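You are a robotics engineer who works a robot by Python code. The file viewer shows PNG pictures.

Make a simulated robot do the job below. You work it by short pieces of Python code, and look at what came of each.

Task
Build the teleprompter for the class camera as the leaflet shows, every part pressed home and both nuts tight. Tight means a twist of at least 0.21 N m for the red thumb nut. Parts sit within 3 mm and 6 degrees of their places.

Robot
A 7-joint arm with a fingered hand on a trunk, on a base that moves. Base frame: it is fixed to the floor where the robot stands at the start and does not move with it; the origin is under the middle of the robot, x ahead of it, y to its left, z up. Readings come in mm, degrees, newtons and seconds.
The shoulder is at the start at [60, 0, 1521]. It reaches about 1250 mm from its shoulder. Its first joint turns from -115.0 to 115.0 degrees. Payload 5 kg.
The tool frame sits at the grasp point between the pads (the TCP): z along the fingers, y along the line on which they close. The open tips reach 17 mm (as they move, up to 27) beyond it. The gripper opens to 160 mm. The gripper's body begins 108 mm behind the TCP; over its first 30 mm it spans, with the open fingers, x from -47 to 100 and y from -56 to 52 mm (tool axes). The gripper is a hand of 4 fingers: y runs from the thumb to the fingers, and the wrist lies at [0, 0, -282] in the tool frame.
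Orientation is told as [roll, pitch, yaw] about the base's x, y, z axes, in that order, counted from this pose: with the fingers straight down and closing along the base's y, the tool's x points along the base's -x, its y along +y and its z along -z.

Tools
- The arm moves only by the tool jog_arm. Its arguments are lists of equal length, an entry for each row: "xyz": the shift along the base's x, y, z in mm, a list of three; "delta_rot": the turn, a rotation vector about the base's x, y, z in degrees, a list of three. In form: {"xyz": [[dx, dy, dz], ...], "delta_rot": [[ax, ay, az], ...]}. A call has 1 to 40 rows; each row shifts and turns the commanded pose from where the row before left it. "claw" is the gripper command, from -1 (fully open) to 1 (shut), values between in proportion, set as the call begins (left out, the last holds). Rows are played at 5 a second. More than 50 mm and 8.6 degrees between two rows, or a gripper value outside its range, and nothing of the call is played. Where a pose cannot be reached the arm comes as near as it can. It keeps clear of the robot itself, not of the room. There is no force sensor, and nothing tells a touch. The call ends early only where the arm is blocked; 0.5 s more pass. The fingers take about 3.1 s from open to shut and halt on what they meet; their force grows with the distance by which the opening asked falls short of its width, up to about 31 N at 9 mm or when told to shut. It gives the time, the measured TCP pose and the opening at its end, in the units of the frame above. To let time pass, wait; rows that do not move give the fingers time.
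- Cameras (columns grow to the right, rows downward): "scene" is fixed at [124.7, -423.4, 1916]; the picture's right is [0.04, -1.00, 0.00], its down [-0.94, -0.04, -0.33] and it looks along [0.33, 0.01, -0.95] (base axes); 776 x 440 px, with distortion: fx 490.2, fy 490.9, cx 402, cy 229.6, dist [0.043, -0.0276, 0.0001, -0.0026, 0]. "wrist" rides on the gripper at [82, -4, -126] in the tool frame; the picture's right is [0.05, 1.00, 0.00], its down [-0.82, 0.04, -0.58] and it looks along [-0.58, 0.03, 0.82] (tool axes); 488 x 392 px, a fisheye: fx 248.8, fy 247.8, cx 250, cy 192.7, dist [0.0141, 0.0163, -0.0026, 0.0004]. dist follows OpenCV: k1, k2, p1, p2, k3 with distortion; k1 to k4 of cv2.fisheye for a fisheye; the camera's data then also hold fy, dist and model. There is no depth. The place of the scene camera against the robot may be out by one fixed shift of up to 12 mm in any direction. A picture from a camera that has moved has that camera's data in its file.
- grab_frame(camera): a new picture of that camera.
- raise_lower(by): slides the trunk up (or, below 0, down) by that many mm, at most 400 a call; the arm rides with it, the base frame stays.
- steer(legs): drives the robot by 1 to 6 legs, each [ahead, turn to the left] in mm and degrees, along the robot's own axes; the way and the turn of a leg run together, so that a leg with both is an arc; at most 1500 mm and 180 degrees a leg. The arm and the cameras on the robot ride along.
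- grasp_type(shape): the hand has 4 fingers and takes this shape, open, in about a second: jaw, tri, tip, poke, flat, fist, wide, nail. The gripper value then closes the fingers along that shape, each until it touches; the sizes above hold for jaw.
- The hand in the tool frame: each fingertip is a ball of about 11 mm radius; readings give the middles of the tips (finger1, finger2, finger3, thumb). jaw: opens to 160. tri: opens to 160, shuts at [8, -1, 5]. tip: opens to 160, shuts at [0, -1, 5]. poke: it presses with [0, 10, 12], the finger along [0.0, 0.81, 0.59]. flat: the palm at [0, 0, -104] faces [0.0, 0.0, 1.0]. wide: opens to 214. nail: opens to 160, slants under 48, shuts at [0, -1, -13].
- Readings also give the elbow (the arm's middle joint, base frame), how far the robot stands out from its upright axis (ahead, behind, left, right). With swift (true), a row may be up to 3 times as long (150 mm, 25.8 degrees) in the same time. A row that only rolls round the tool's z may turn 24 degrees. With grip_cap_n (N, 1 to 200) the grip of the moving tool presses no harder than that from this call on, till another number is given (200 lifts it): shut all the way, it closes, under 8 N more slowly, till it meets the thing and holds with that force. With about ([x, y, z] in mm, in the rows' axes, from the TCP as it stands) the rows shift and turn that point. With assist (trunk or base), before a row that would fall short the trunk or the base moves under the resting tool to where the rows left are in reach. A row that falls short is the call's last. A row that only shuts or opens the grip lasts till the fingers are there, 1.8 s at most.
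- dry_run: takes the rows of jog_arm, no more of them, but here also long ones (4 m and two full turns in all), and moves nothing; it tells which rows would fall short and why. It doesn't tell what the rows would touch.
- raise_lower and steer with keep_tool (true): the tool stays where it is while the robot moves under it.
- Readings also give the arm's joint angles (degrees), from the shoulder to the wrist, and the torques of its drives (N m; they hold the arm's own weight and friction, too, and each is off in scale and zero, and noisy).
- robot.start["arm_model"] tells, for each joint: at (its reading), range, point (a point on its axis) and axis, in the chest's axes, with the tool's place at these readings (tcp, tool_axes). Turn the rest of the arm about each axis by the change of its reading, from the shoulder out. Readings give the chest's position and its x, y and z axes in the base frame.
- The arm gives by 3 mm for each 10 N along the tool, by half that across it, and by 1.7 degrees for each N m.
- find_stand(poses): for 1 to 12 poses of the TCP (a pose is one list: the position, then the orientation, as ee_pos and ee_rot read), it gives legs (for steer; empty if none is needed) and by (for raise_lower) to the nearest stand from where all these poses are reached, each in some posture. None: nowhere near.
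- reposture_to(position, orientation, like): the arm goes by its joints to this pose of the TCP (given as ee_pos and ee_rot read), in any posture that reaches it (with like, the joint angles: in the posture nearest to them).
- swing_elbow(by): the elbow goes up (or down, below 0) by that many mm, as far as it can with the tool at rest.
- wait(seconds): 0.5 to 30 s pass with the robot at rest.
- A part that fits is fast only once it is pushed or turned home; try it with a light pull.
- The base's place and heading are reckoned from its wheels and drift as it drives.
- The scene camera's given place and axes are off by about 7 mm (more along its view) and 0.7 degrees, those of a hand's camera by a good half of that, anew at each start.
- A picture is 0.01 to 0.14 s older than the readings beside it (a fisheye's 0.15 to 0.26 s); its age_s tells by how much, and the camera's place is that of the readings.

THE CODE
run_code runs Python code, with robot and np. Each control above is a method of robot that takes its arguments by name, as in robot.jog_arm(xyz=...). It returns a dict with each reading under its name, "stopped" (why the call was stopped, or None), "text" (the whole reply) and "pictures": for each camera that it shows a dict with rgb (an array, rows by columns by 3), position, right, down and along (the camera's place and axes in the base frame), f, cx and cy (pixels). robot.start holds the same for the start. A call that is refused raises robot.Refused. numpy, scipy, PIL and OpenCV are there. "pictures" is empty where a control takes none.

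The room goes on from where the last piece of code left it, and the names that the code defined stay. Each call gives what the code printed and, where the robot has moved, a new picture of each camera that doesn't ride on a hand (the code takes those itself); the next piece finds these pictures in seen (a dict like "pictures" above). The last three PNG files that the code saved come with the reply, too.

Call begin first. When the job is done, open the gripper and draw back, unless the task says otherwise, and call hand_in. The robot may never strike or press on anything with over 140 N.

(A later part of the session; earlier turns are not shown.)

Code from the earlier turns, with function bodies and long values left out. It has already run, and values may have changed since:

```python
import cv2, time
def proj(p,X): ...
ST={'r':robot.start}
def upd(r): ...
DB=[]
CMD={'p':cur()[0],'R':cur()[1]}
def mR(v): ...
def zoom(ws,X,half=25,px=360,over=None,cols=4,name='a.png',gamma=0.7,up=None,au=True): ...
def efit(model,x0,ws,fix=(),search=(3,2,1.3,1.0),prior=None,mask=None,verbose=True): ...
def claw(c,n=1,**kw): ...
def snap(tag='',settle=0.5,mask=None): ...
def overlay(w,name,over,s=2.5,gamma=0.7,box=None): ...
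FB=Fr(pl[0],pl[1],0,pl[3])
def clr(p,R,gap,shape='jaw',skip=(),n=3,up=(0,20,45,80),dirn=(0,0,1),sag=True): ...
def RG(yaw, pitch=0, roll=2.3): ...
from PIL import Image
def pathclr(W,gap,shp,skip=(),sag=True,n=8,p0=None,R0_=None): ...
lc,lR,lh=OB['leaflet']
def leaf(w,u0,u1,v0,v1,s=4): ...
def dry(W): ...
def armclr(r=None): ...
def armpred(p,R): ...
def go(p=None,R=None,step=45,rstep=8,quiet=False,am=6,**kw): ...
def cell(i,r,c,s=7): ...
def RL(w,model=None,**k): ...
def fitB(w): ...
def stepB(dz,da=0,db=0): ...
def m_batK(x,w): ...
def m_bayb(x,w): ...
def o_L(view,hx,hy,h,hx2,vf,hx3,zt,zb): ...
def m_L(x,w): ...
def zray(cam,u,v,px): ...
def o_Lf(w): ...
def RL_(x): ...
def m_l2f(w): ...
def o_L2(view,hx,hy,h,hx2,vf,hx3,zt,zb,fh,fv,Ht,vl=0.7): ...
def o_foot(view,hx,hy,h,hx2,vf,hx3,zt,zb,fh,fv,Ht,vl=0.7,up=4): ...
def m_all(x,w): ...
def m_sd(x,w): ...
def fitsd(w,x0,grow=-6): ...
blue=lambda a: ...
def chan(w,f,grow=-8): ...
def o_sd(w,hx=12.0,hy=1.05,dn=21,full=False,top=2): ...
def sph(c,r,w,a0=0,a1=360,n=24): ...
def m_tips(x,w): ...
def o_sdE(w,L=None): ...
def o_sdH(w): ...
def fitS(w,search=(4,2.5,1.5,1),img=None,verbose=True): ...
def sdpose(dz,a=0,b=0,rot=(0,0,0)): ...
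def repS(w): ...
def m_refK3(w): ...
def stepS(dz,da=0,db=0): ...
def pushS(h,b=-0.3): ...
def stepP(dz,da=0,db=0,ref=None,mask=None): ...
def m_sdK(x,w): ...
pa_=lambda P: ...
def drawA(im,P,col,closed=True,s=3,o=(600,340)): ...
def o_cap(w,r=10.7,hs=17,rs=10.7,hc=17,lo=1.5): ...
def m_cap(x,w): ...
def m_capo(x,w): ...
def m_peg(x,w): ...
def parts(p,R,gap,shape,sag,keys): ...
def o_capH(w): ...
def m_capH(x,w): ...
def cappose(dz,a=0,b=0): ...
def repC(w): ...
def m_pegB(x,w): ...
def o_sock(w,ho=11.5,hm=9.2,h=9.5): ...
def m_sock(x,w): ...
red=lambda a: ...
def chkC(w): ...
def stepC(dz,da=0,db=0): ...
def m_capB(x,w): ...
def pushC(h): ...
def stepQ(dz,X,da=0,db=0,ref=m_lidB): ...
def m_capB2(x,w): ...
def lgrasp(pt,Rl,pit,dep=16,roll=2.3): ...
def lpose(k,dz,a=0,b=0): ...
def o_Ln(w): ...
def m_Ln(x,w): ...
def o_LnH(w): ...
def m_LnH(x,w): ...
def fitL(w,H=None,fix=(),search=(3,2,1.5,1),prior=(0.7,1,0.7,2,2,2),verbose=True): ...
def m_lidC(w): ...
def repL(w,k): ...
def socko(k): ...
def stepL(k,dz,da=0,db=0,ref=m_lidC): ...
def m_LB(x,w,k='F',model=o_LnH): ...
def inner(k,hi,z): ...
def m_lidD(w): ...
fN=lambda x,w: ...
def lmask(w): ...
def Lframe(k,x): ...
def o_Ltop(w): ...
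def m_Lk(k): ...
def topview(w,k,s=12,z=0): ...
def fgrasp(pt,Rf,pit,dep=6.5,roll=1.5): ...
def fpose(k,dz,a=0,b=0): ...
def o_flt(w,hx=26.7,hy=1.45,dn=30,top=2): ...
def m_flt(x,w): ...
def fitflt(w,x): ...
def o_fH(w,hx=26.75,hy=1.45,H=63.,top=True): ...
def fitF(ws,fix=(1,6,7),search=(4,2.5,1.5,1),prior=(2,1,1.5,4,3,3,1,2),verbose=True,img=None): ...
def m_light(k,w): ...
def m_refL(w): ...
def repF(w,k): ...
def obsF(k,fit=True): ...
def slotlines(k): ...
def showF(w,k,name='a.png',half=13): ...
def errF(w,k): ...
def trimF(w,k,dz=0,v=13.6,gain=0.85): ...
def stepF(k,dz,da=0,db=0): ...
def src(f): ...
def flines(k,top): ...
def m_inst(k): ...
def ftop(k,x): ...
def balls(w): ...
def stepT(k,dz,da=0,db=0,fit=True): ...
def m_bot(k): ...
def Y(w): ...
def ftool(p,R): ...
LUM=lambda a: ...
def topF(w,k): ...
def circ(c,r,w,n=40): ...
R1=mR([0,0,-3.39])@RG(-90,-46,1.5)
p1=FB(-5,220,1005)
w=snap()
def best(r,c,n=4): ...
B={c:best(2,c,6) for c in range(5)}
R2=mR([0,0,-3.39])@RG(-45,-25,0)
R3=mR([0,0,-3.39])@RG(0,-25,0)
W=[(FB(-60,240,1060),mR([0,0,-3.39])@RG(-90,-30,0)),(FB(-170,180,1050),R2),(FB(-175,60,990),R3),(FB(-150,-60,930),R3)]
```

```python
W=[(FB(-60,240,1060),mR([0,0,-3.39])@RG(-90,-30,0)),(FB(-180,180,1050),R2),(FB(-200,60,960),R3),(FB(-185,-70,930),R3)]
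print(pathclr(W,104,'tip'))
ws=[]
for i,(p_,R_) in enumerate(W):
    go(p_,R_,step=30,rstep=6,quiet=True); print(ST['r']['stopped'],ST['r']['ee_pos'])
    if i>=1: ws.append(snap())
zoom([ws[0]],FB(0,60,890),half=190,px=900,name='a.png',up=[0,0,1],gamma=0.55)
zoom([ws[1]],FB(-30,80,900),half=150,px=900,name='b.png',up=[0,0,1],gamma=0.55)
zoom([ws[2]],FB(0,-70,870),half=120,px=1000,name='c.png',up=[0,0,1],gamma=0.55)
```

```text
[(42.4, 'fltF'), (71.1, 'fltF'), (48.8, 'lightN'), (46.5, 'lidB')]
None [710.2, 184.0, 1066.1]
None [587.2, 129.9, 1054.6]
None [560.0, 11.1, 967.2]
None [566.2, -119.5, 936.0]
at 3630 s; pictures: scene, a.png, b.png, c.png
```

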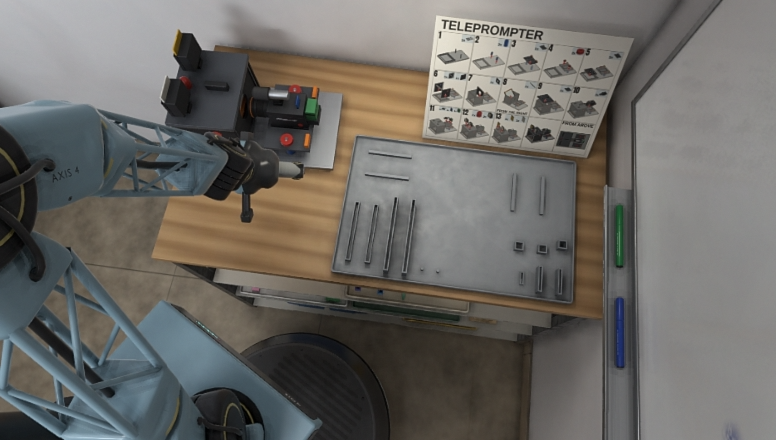

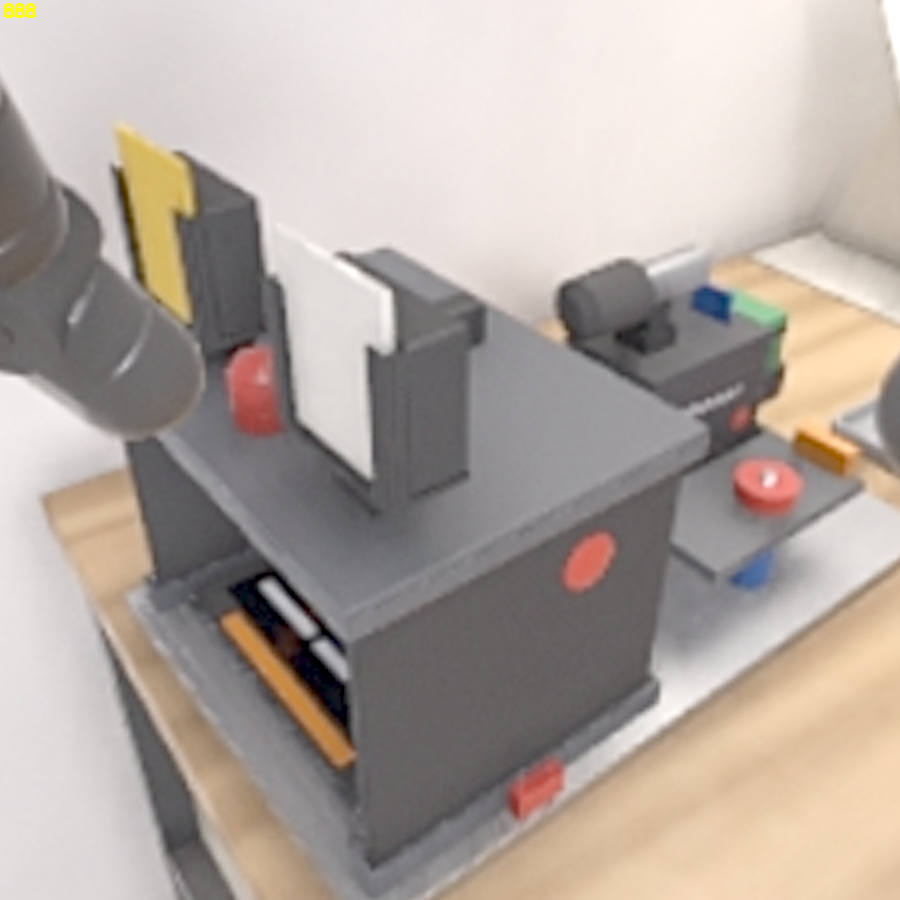

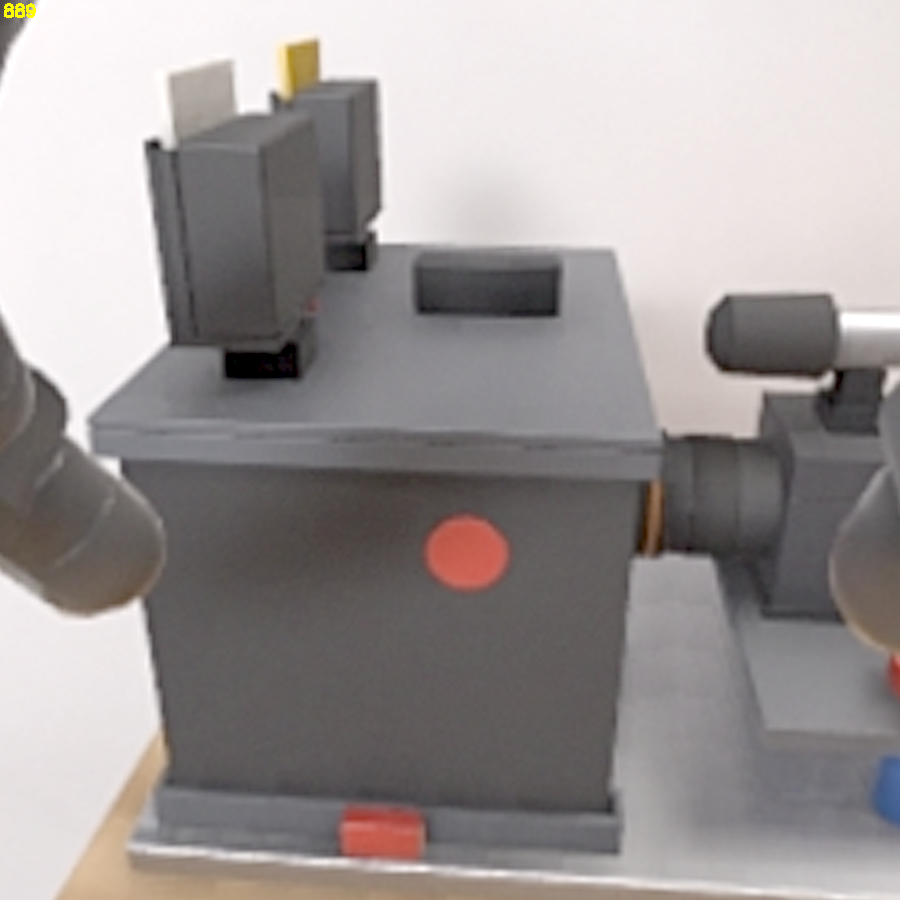

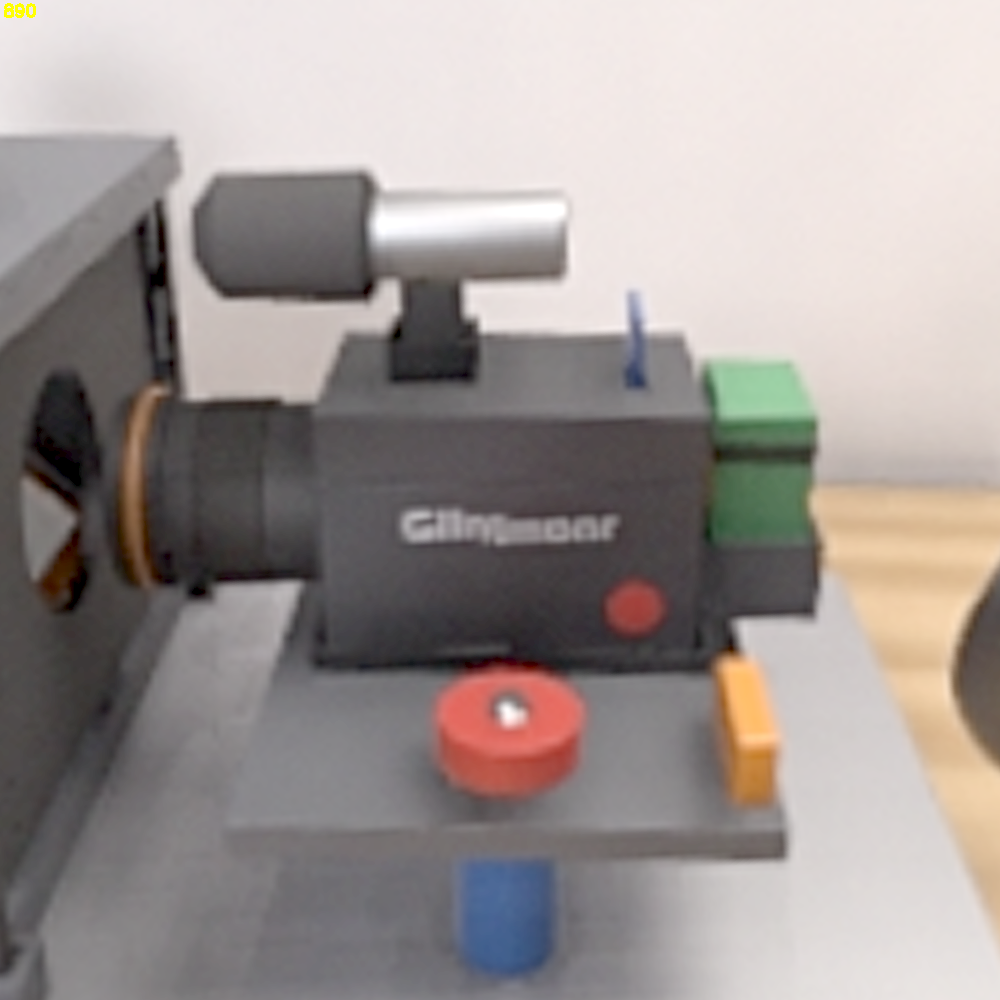

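```python
go(CMD['p']+[-60,0,120],step=30,quiet=True)
s0=robot.start['pictures']['scene']['rgb']
Image.fromarray(cv2.resize(s0,None,fx=1.8,fy=1.8,interpolation=cv2.INTER_CUBIC)).save('a.png')
B=[[best(r,c,6) for c in range(5)] for r in range(3)]
pick=lambda L:[i for a,i in L if i<60][0] if [i for a,i in L if i<60] else L[0][1]
Image.fromarray(np.vstack([np.hstack([cell(pick(B[r][c]),r,c,s=4) for c in range(5)]) for r in range(3)])).save('b.png')
```

```text
at 3632 s; pictures: scene, a.png, b.png
```

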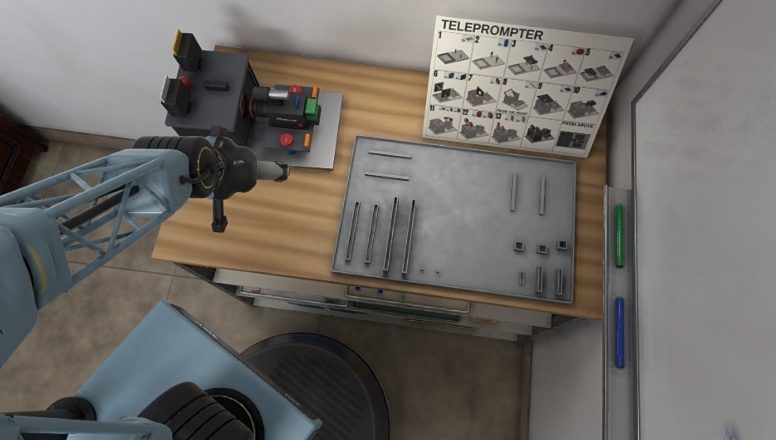

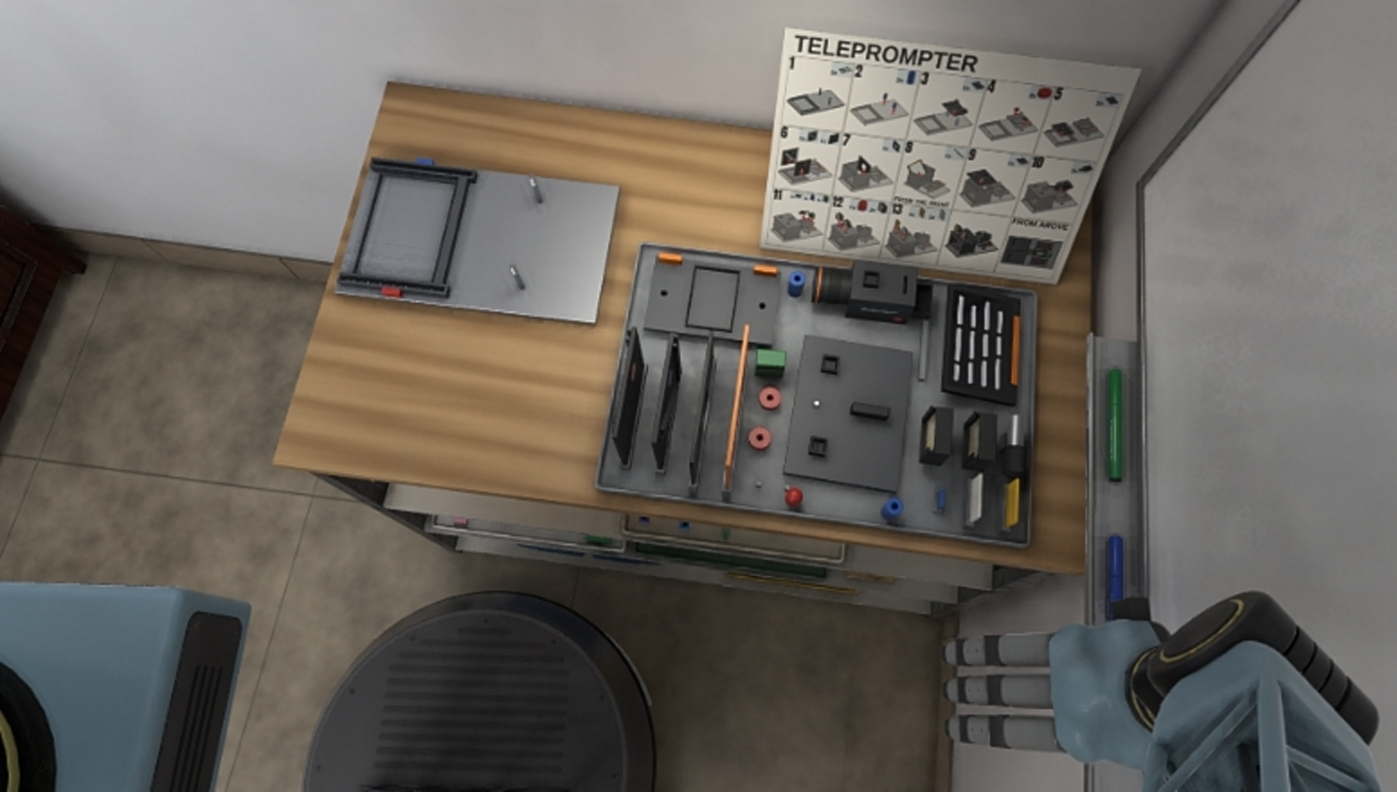

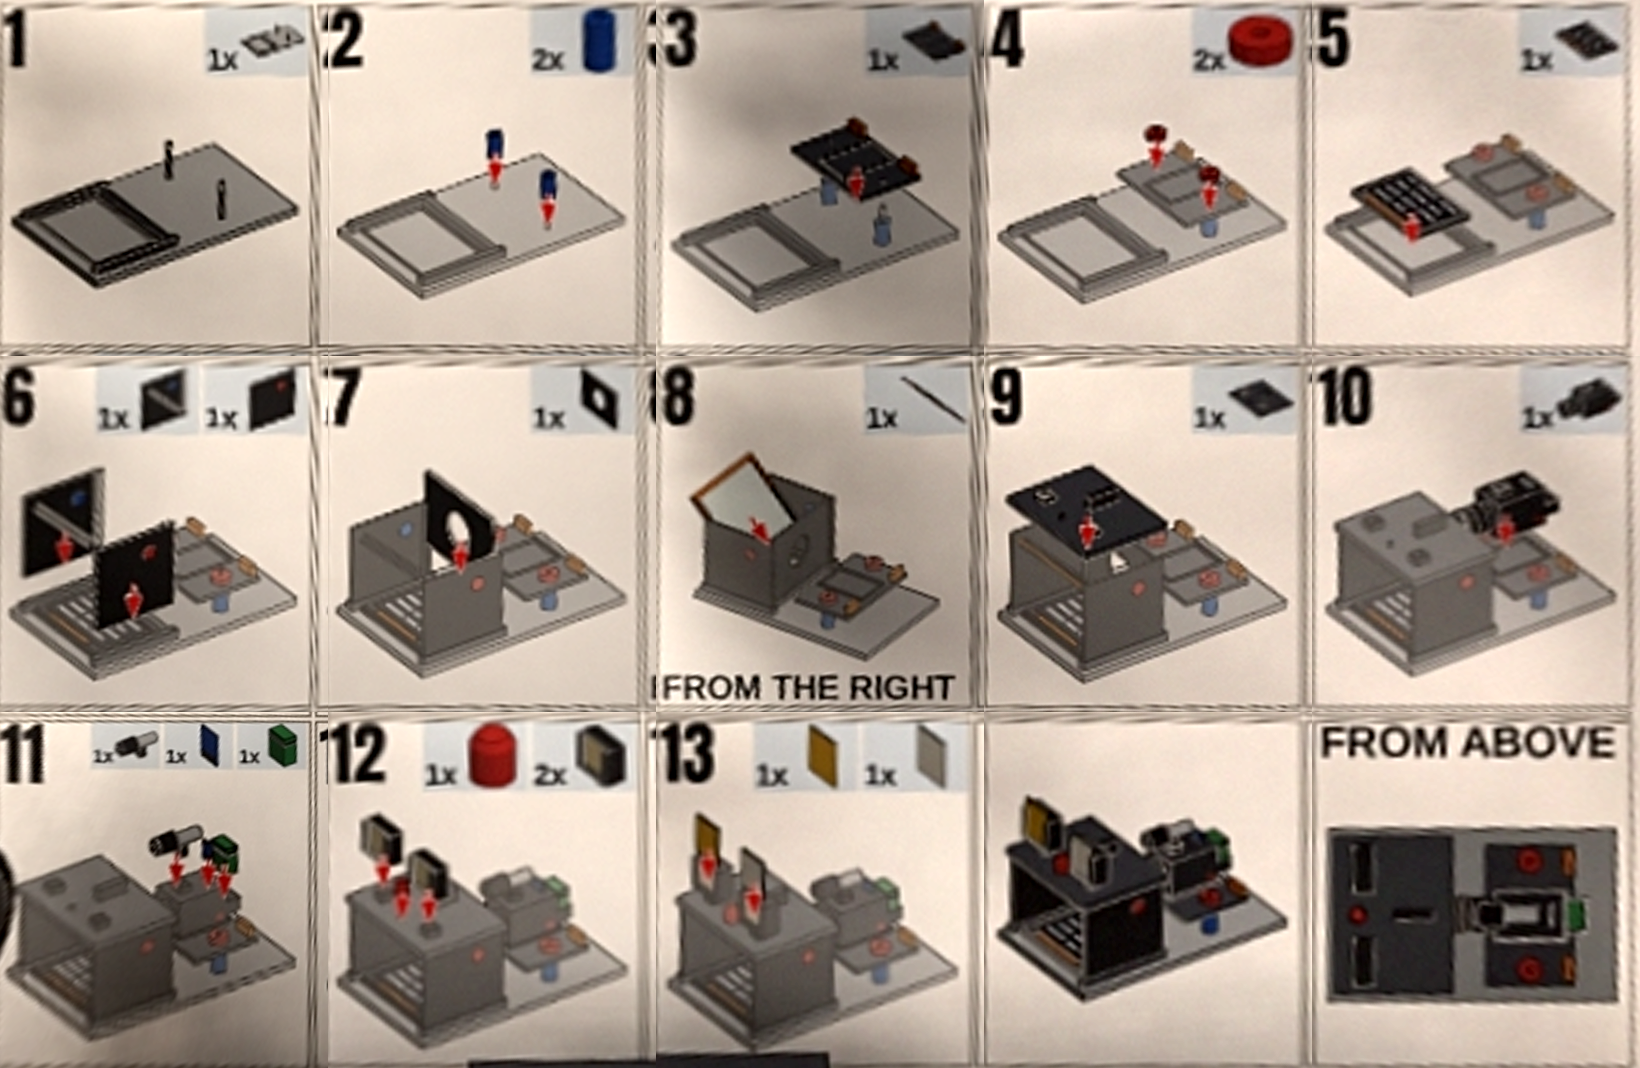

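```python
go(np.array([440,-330,1120.]),step=35,quiet=True); claw(-1.0,4,grip_cap_n=200); upd(robot.wait(seconds=2))
print(ST['r']['text']); print(clr(CMD['p'],CMD['R'],160,'tip',up=(0,)),armclr())
w=snap(); zoom([w],FB(0,0,900),half=220,px=900,name='a.png',up=[0,0,1],gamma=0.6)
s=robot.grab_frame(camera='scene')['pictures']['scene']['rgb']
Image.fromarray(cv2.resize((255*(s[15:185,150:360]/255.)**0.7).astype(np.uint8),None,fx=5,fy=5,interpolation=cv2.INTER_CUBIC)).save('b.png')
```

```text
time: 3637.6
ee_pos: [444.5, -330.2, 1126.6]
ee_rot: [-0.2, -24.6, -2.7]
finger_gap: 160.1
shape: tip
fingertips: [[29.8, 121.9, -11.9], [-0.4, 89.8, 7.2], [-29.9, 121.5, -12.0], [0.2, -92.5, 4.4]]
joint angles: [-3.1, -7.9, -3.4, 137.5, 24.3, 31.5, -141.2]
joint torques: [-0.46, -12.58, 1.28, -17.6, 0.85, -0.38, -0.07]
elbow: [15.2, -104.1, 1643.8]
trunk travel left (down, up): [-497.0, 493.0]
robot x, y, heading: [-9.9, -81.7, -34.8]
stands out: [589.0, 310.0, 350.0, 350.0]
chest position: [-13.2, -83.2, 1143.1]
chest axes: [[0.8195, -0.5732, 0.0], [0.5732, 0.8195, -0.0001], [0.0001, 0.0, 1.0]]
[(281.4, 'ghold'), (288.5, 'khold'), (297.2, 'rim3')] (313.2, 'shelf')
at 3638 s; pictures: scene, a.png, b.png
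```

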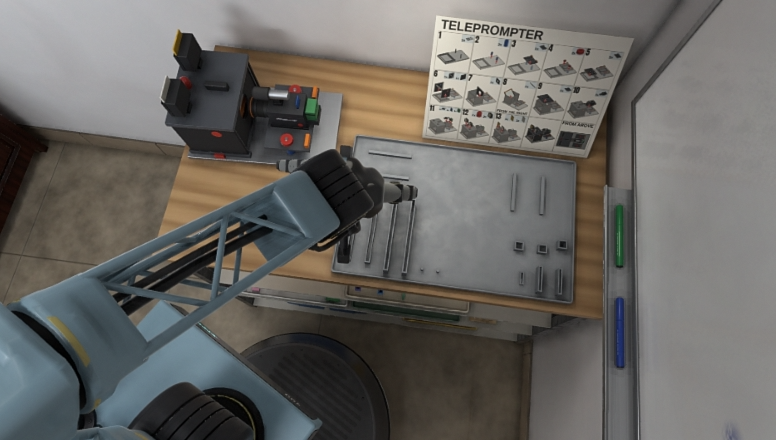

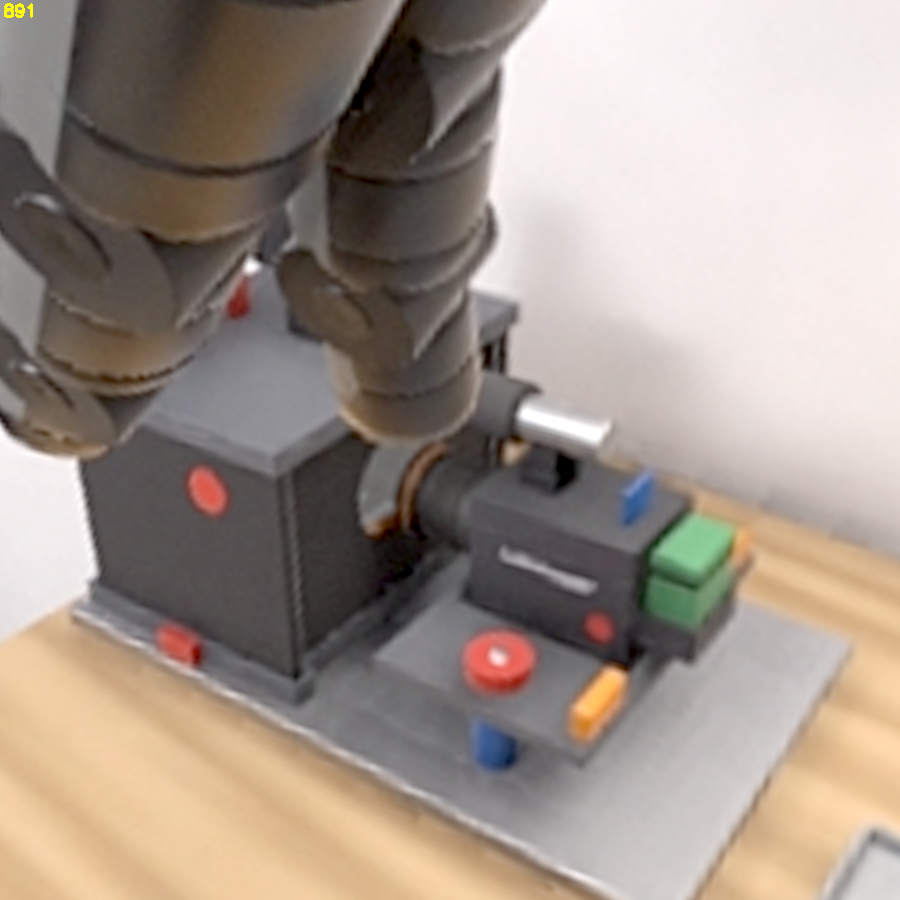

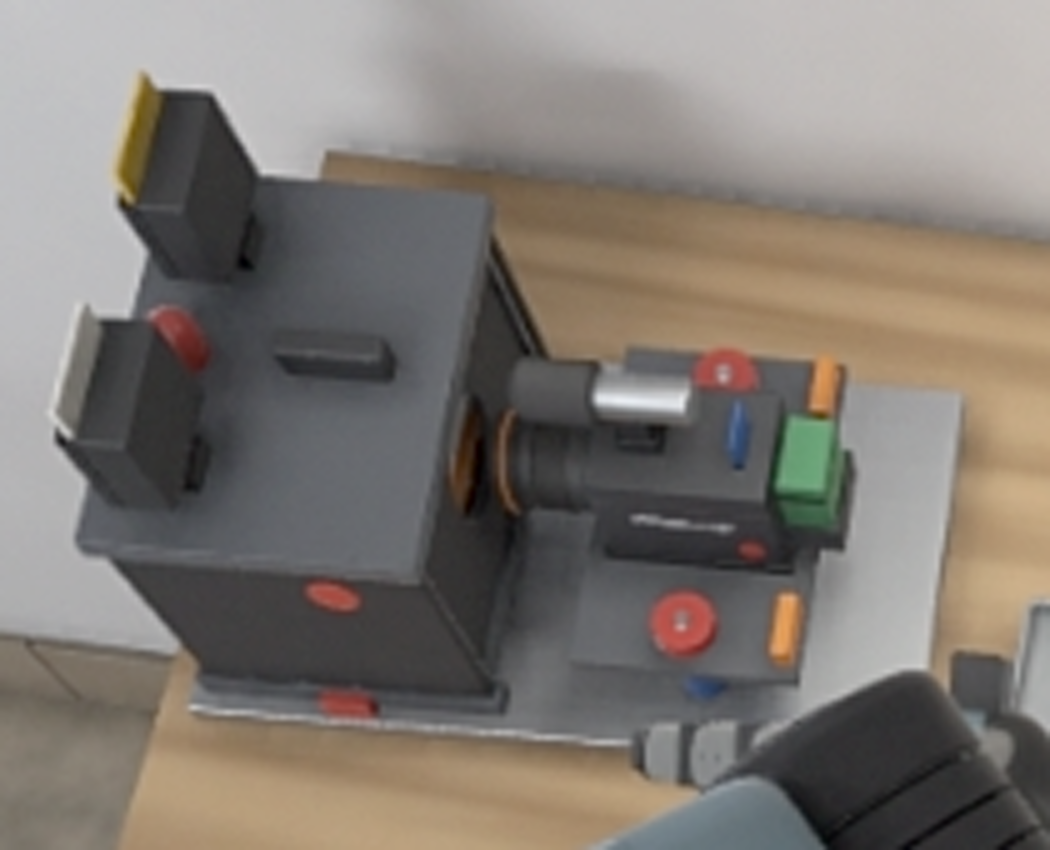

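Request:
hand_in()

```text
Handed in.
```

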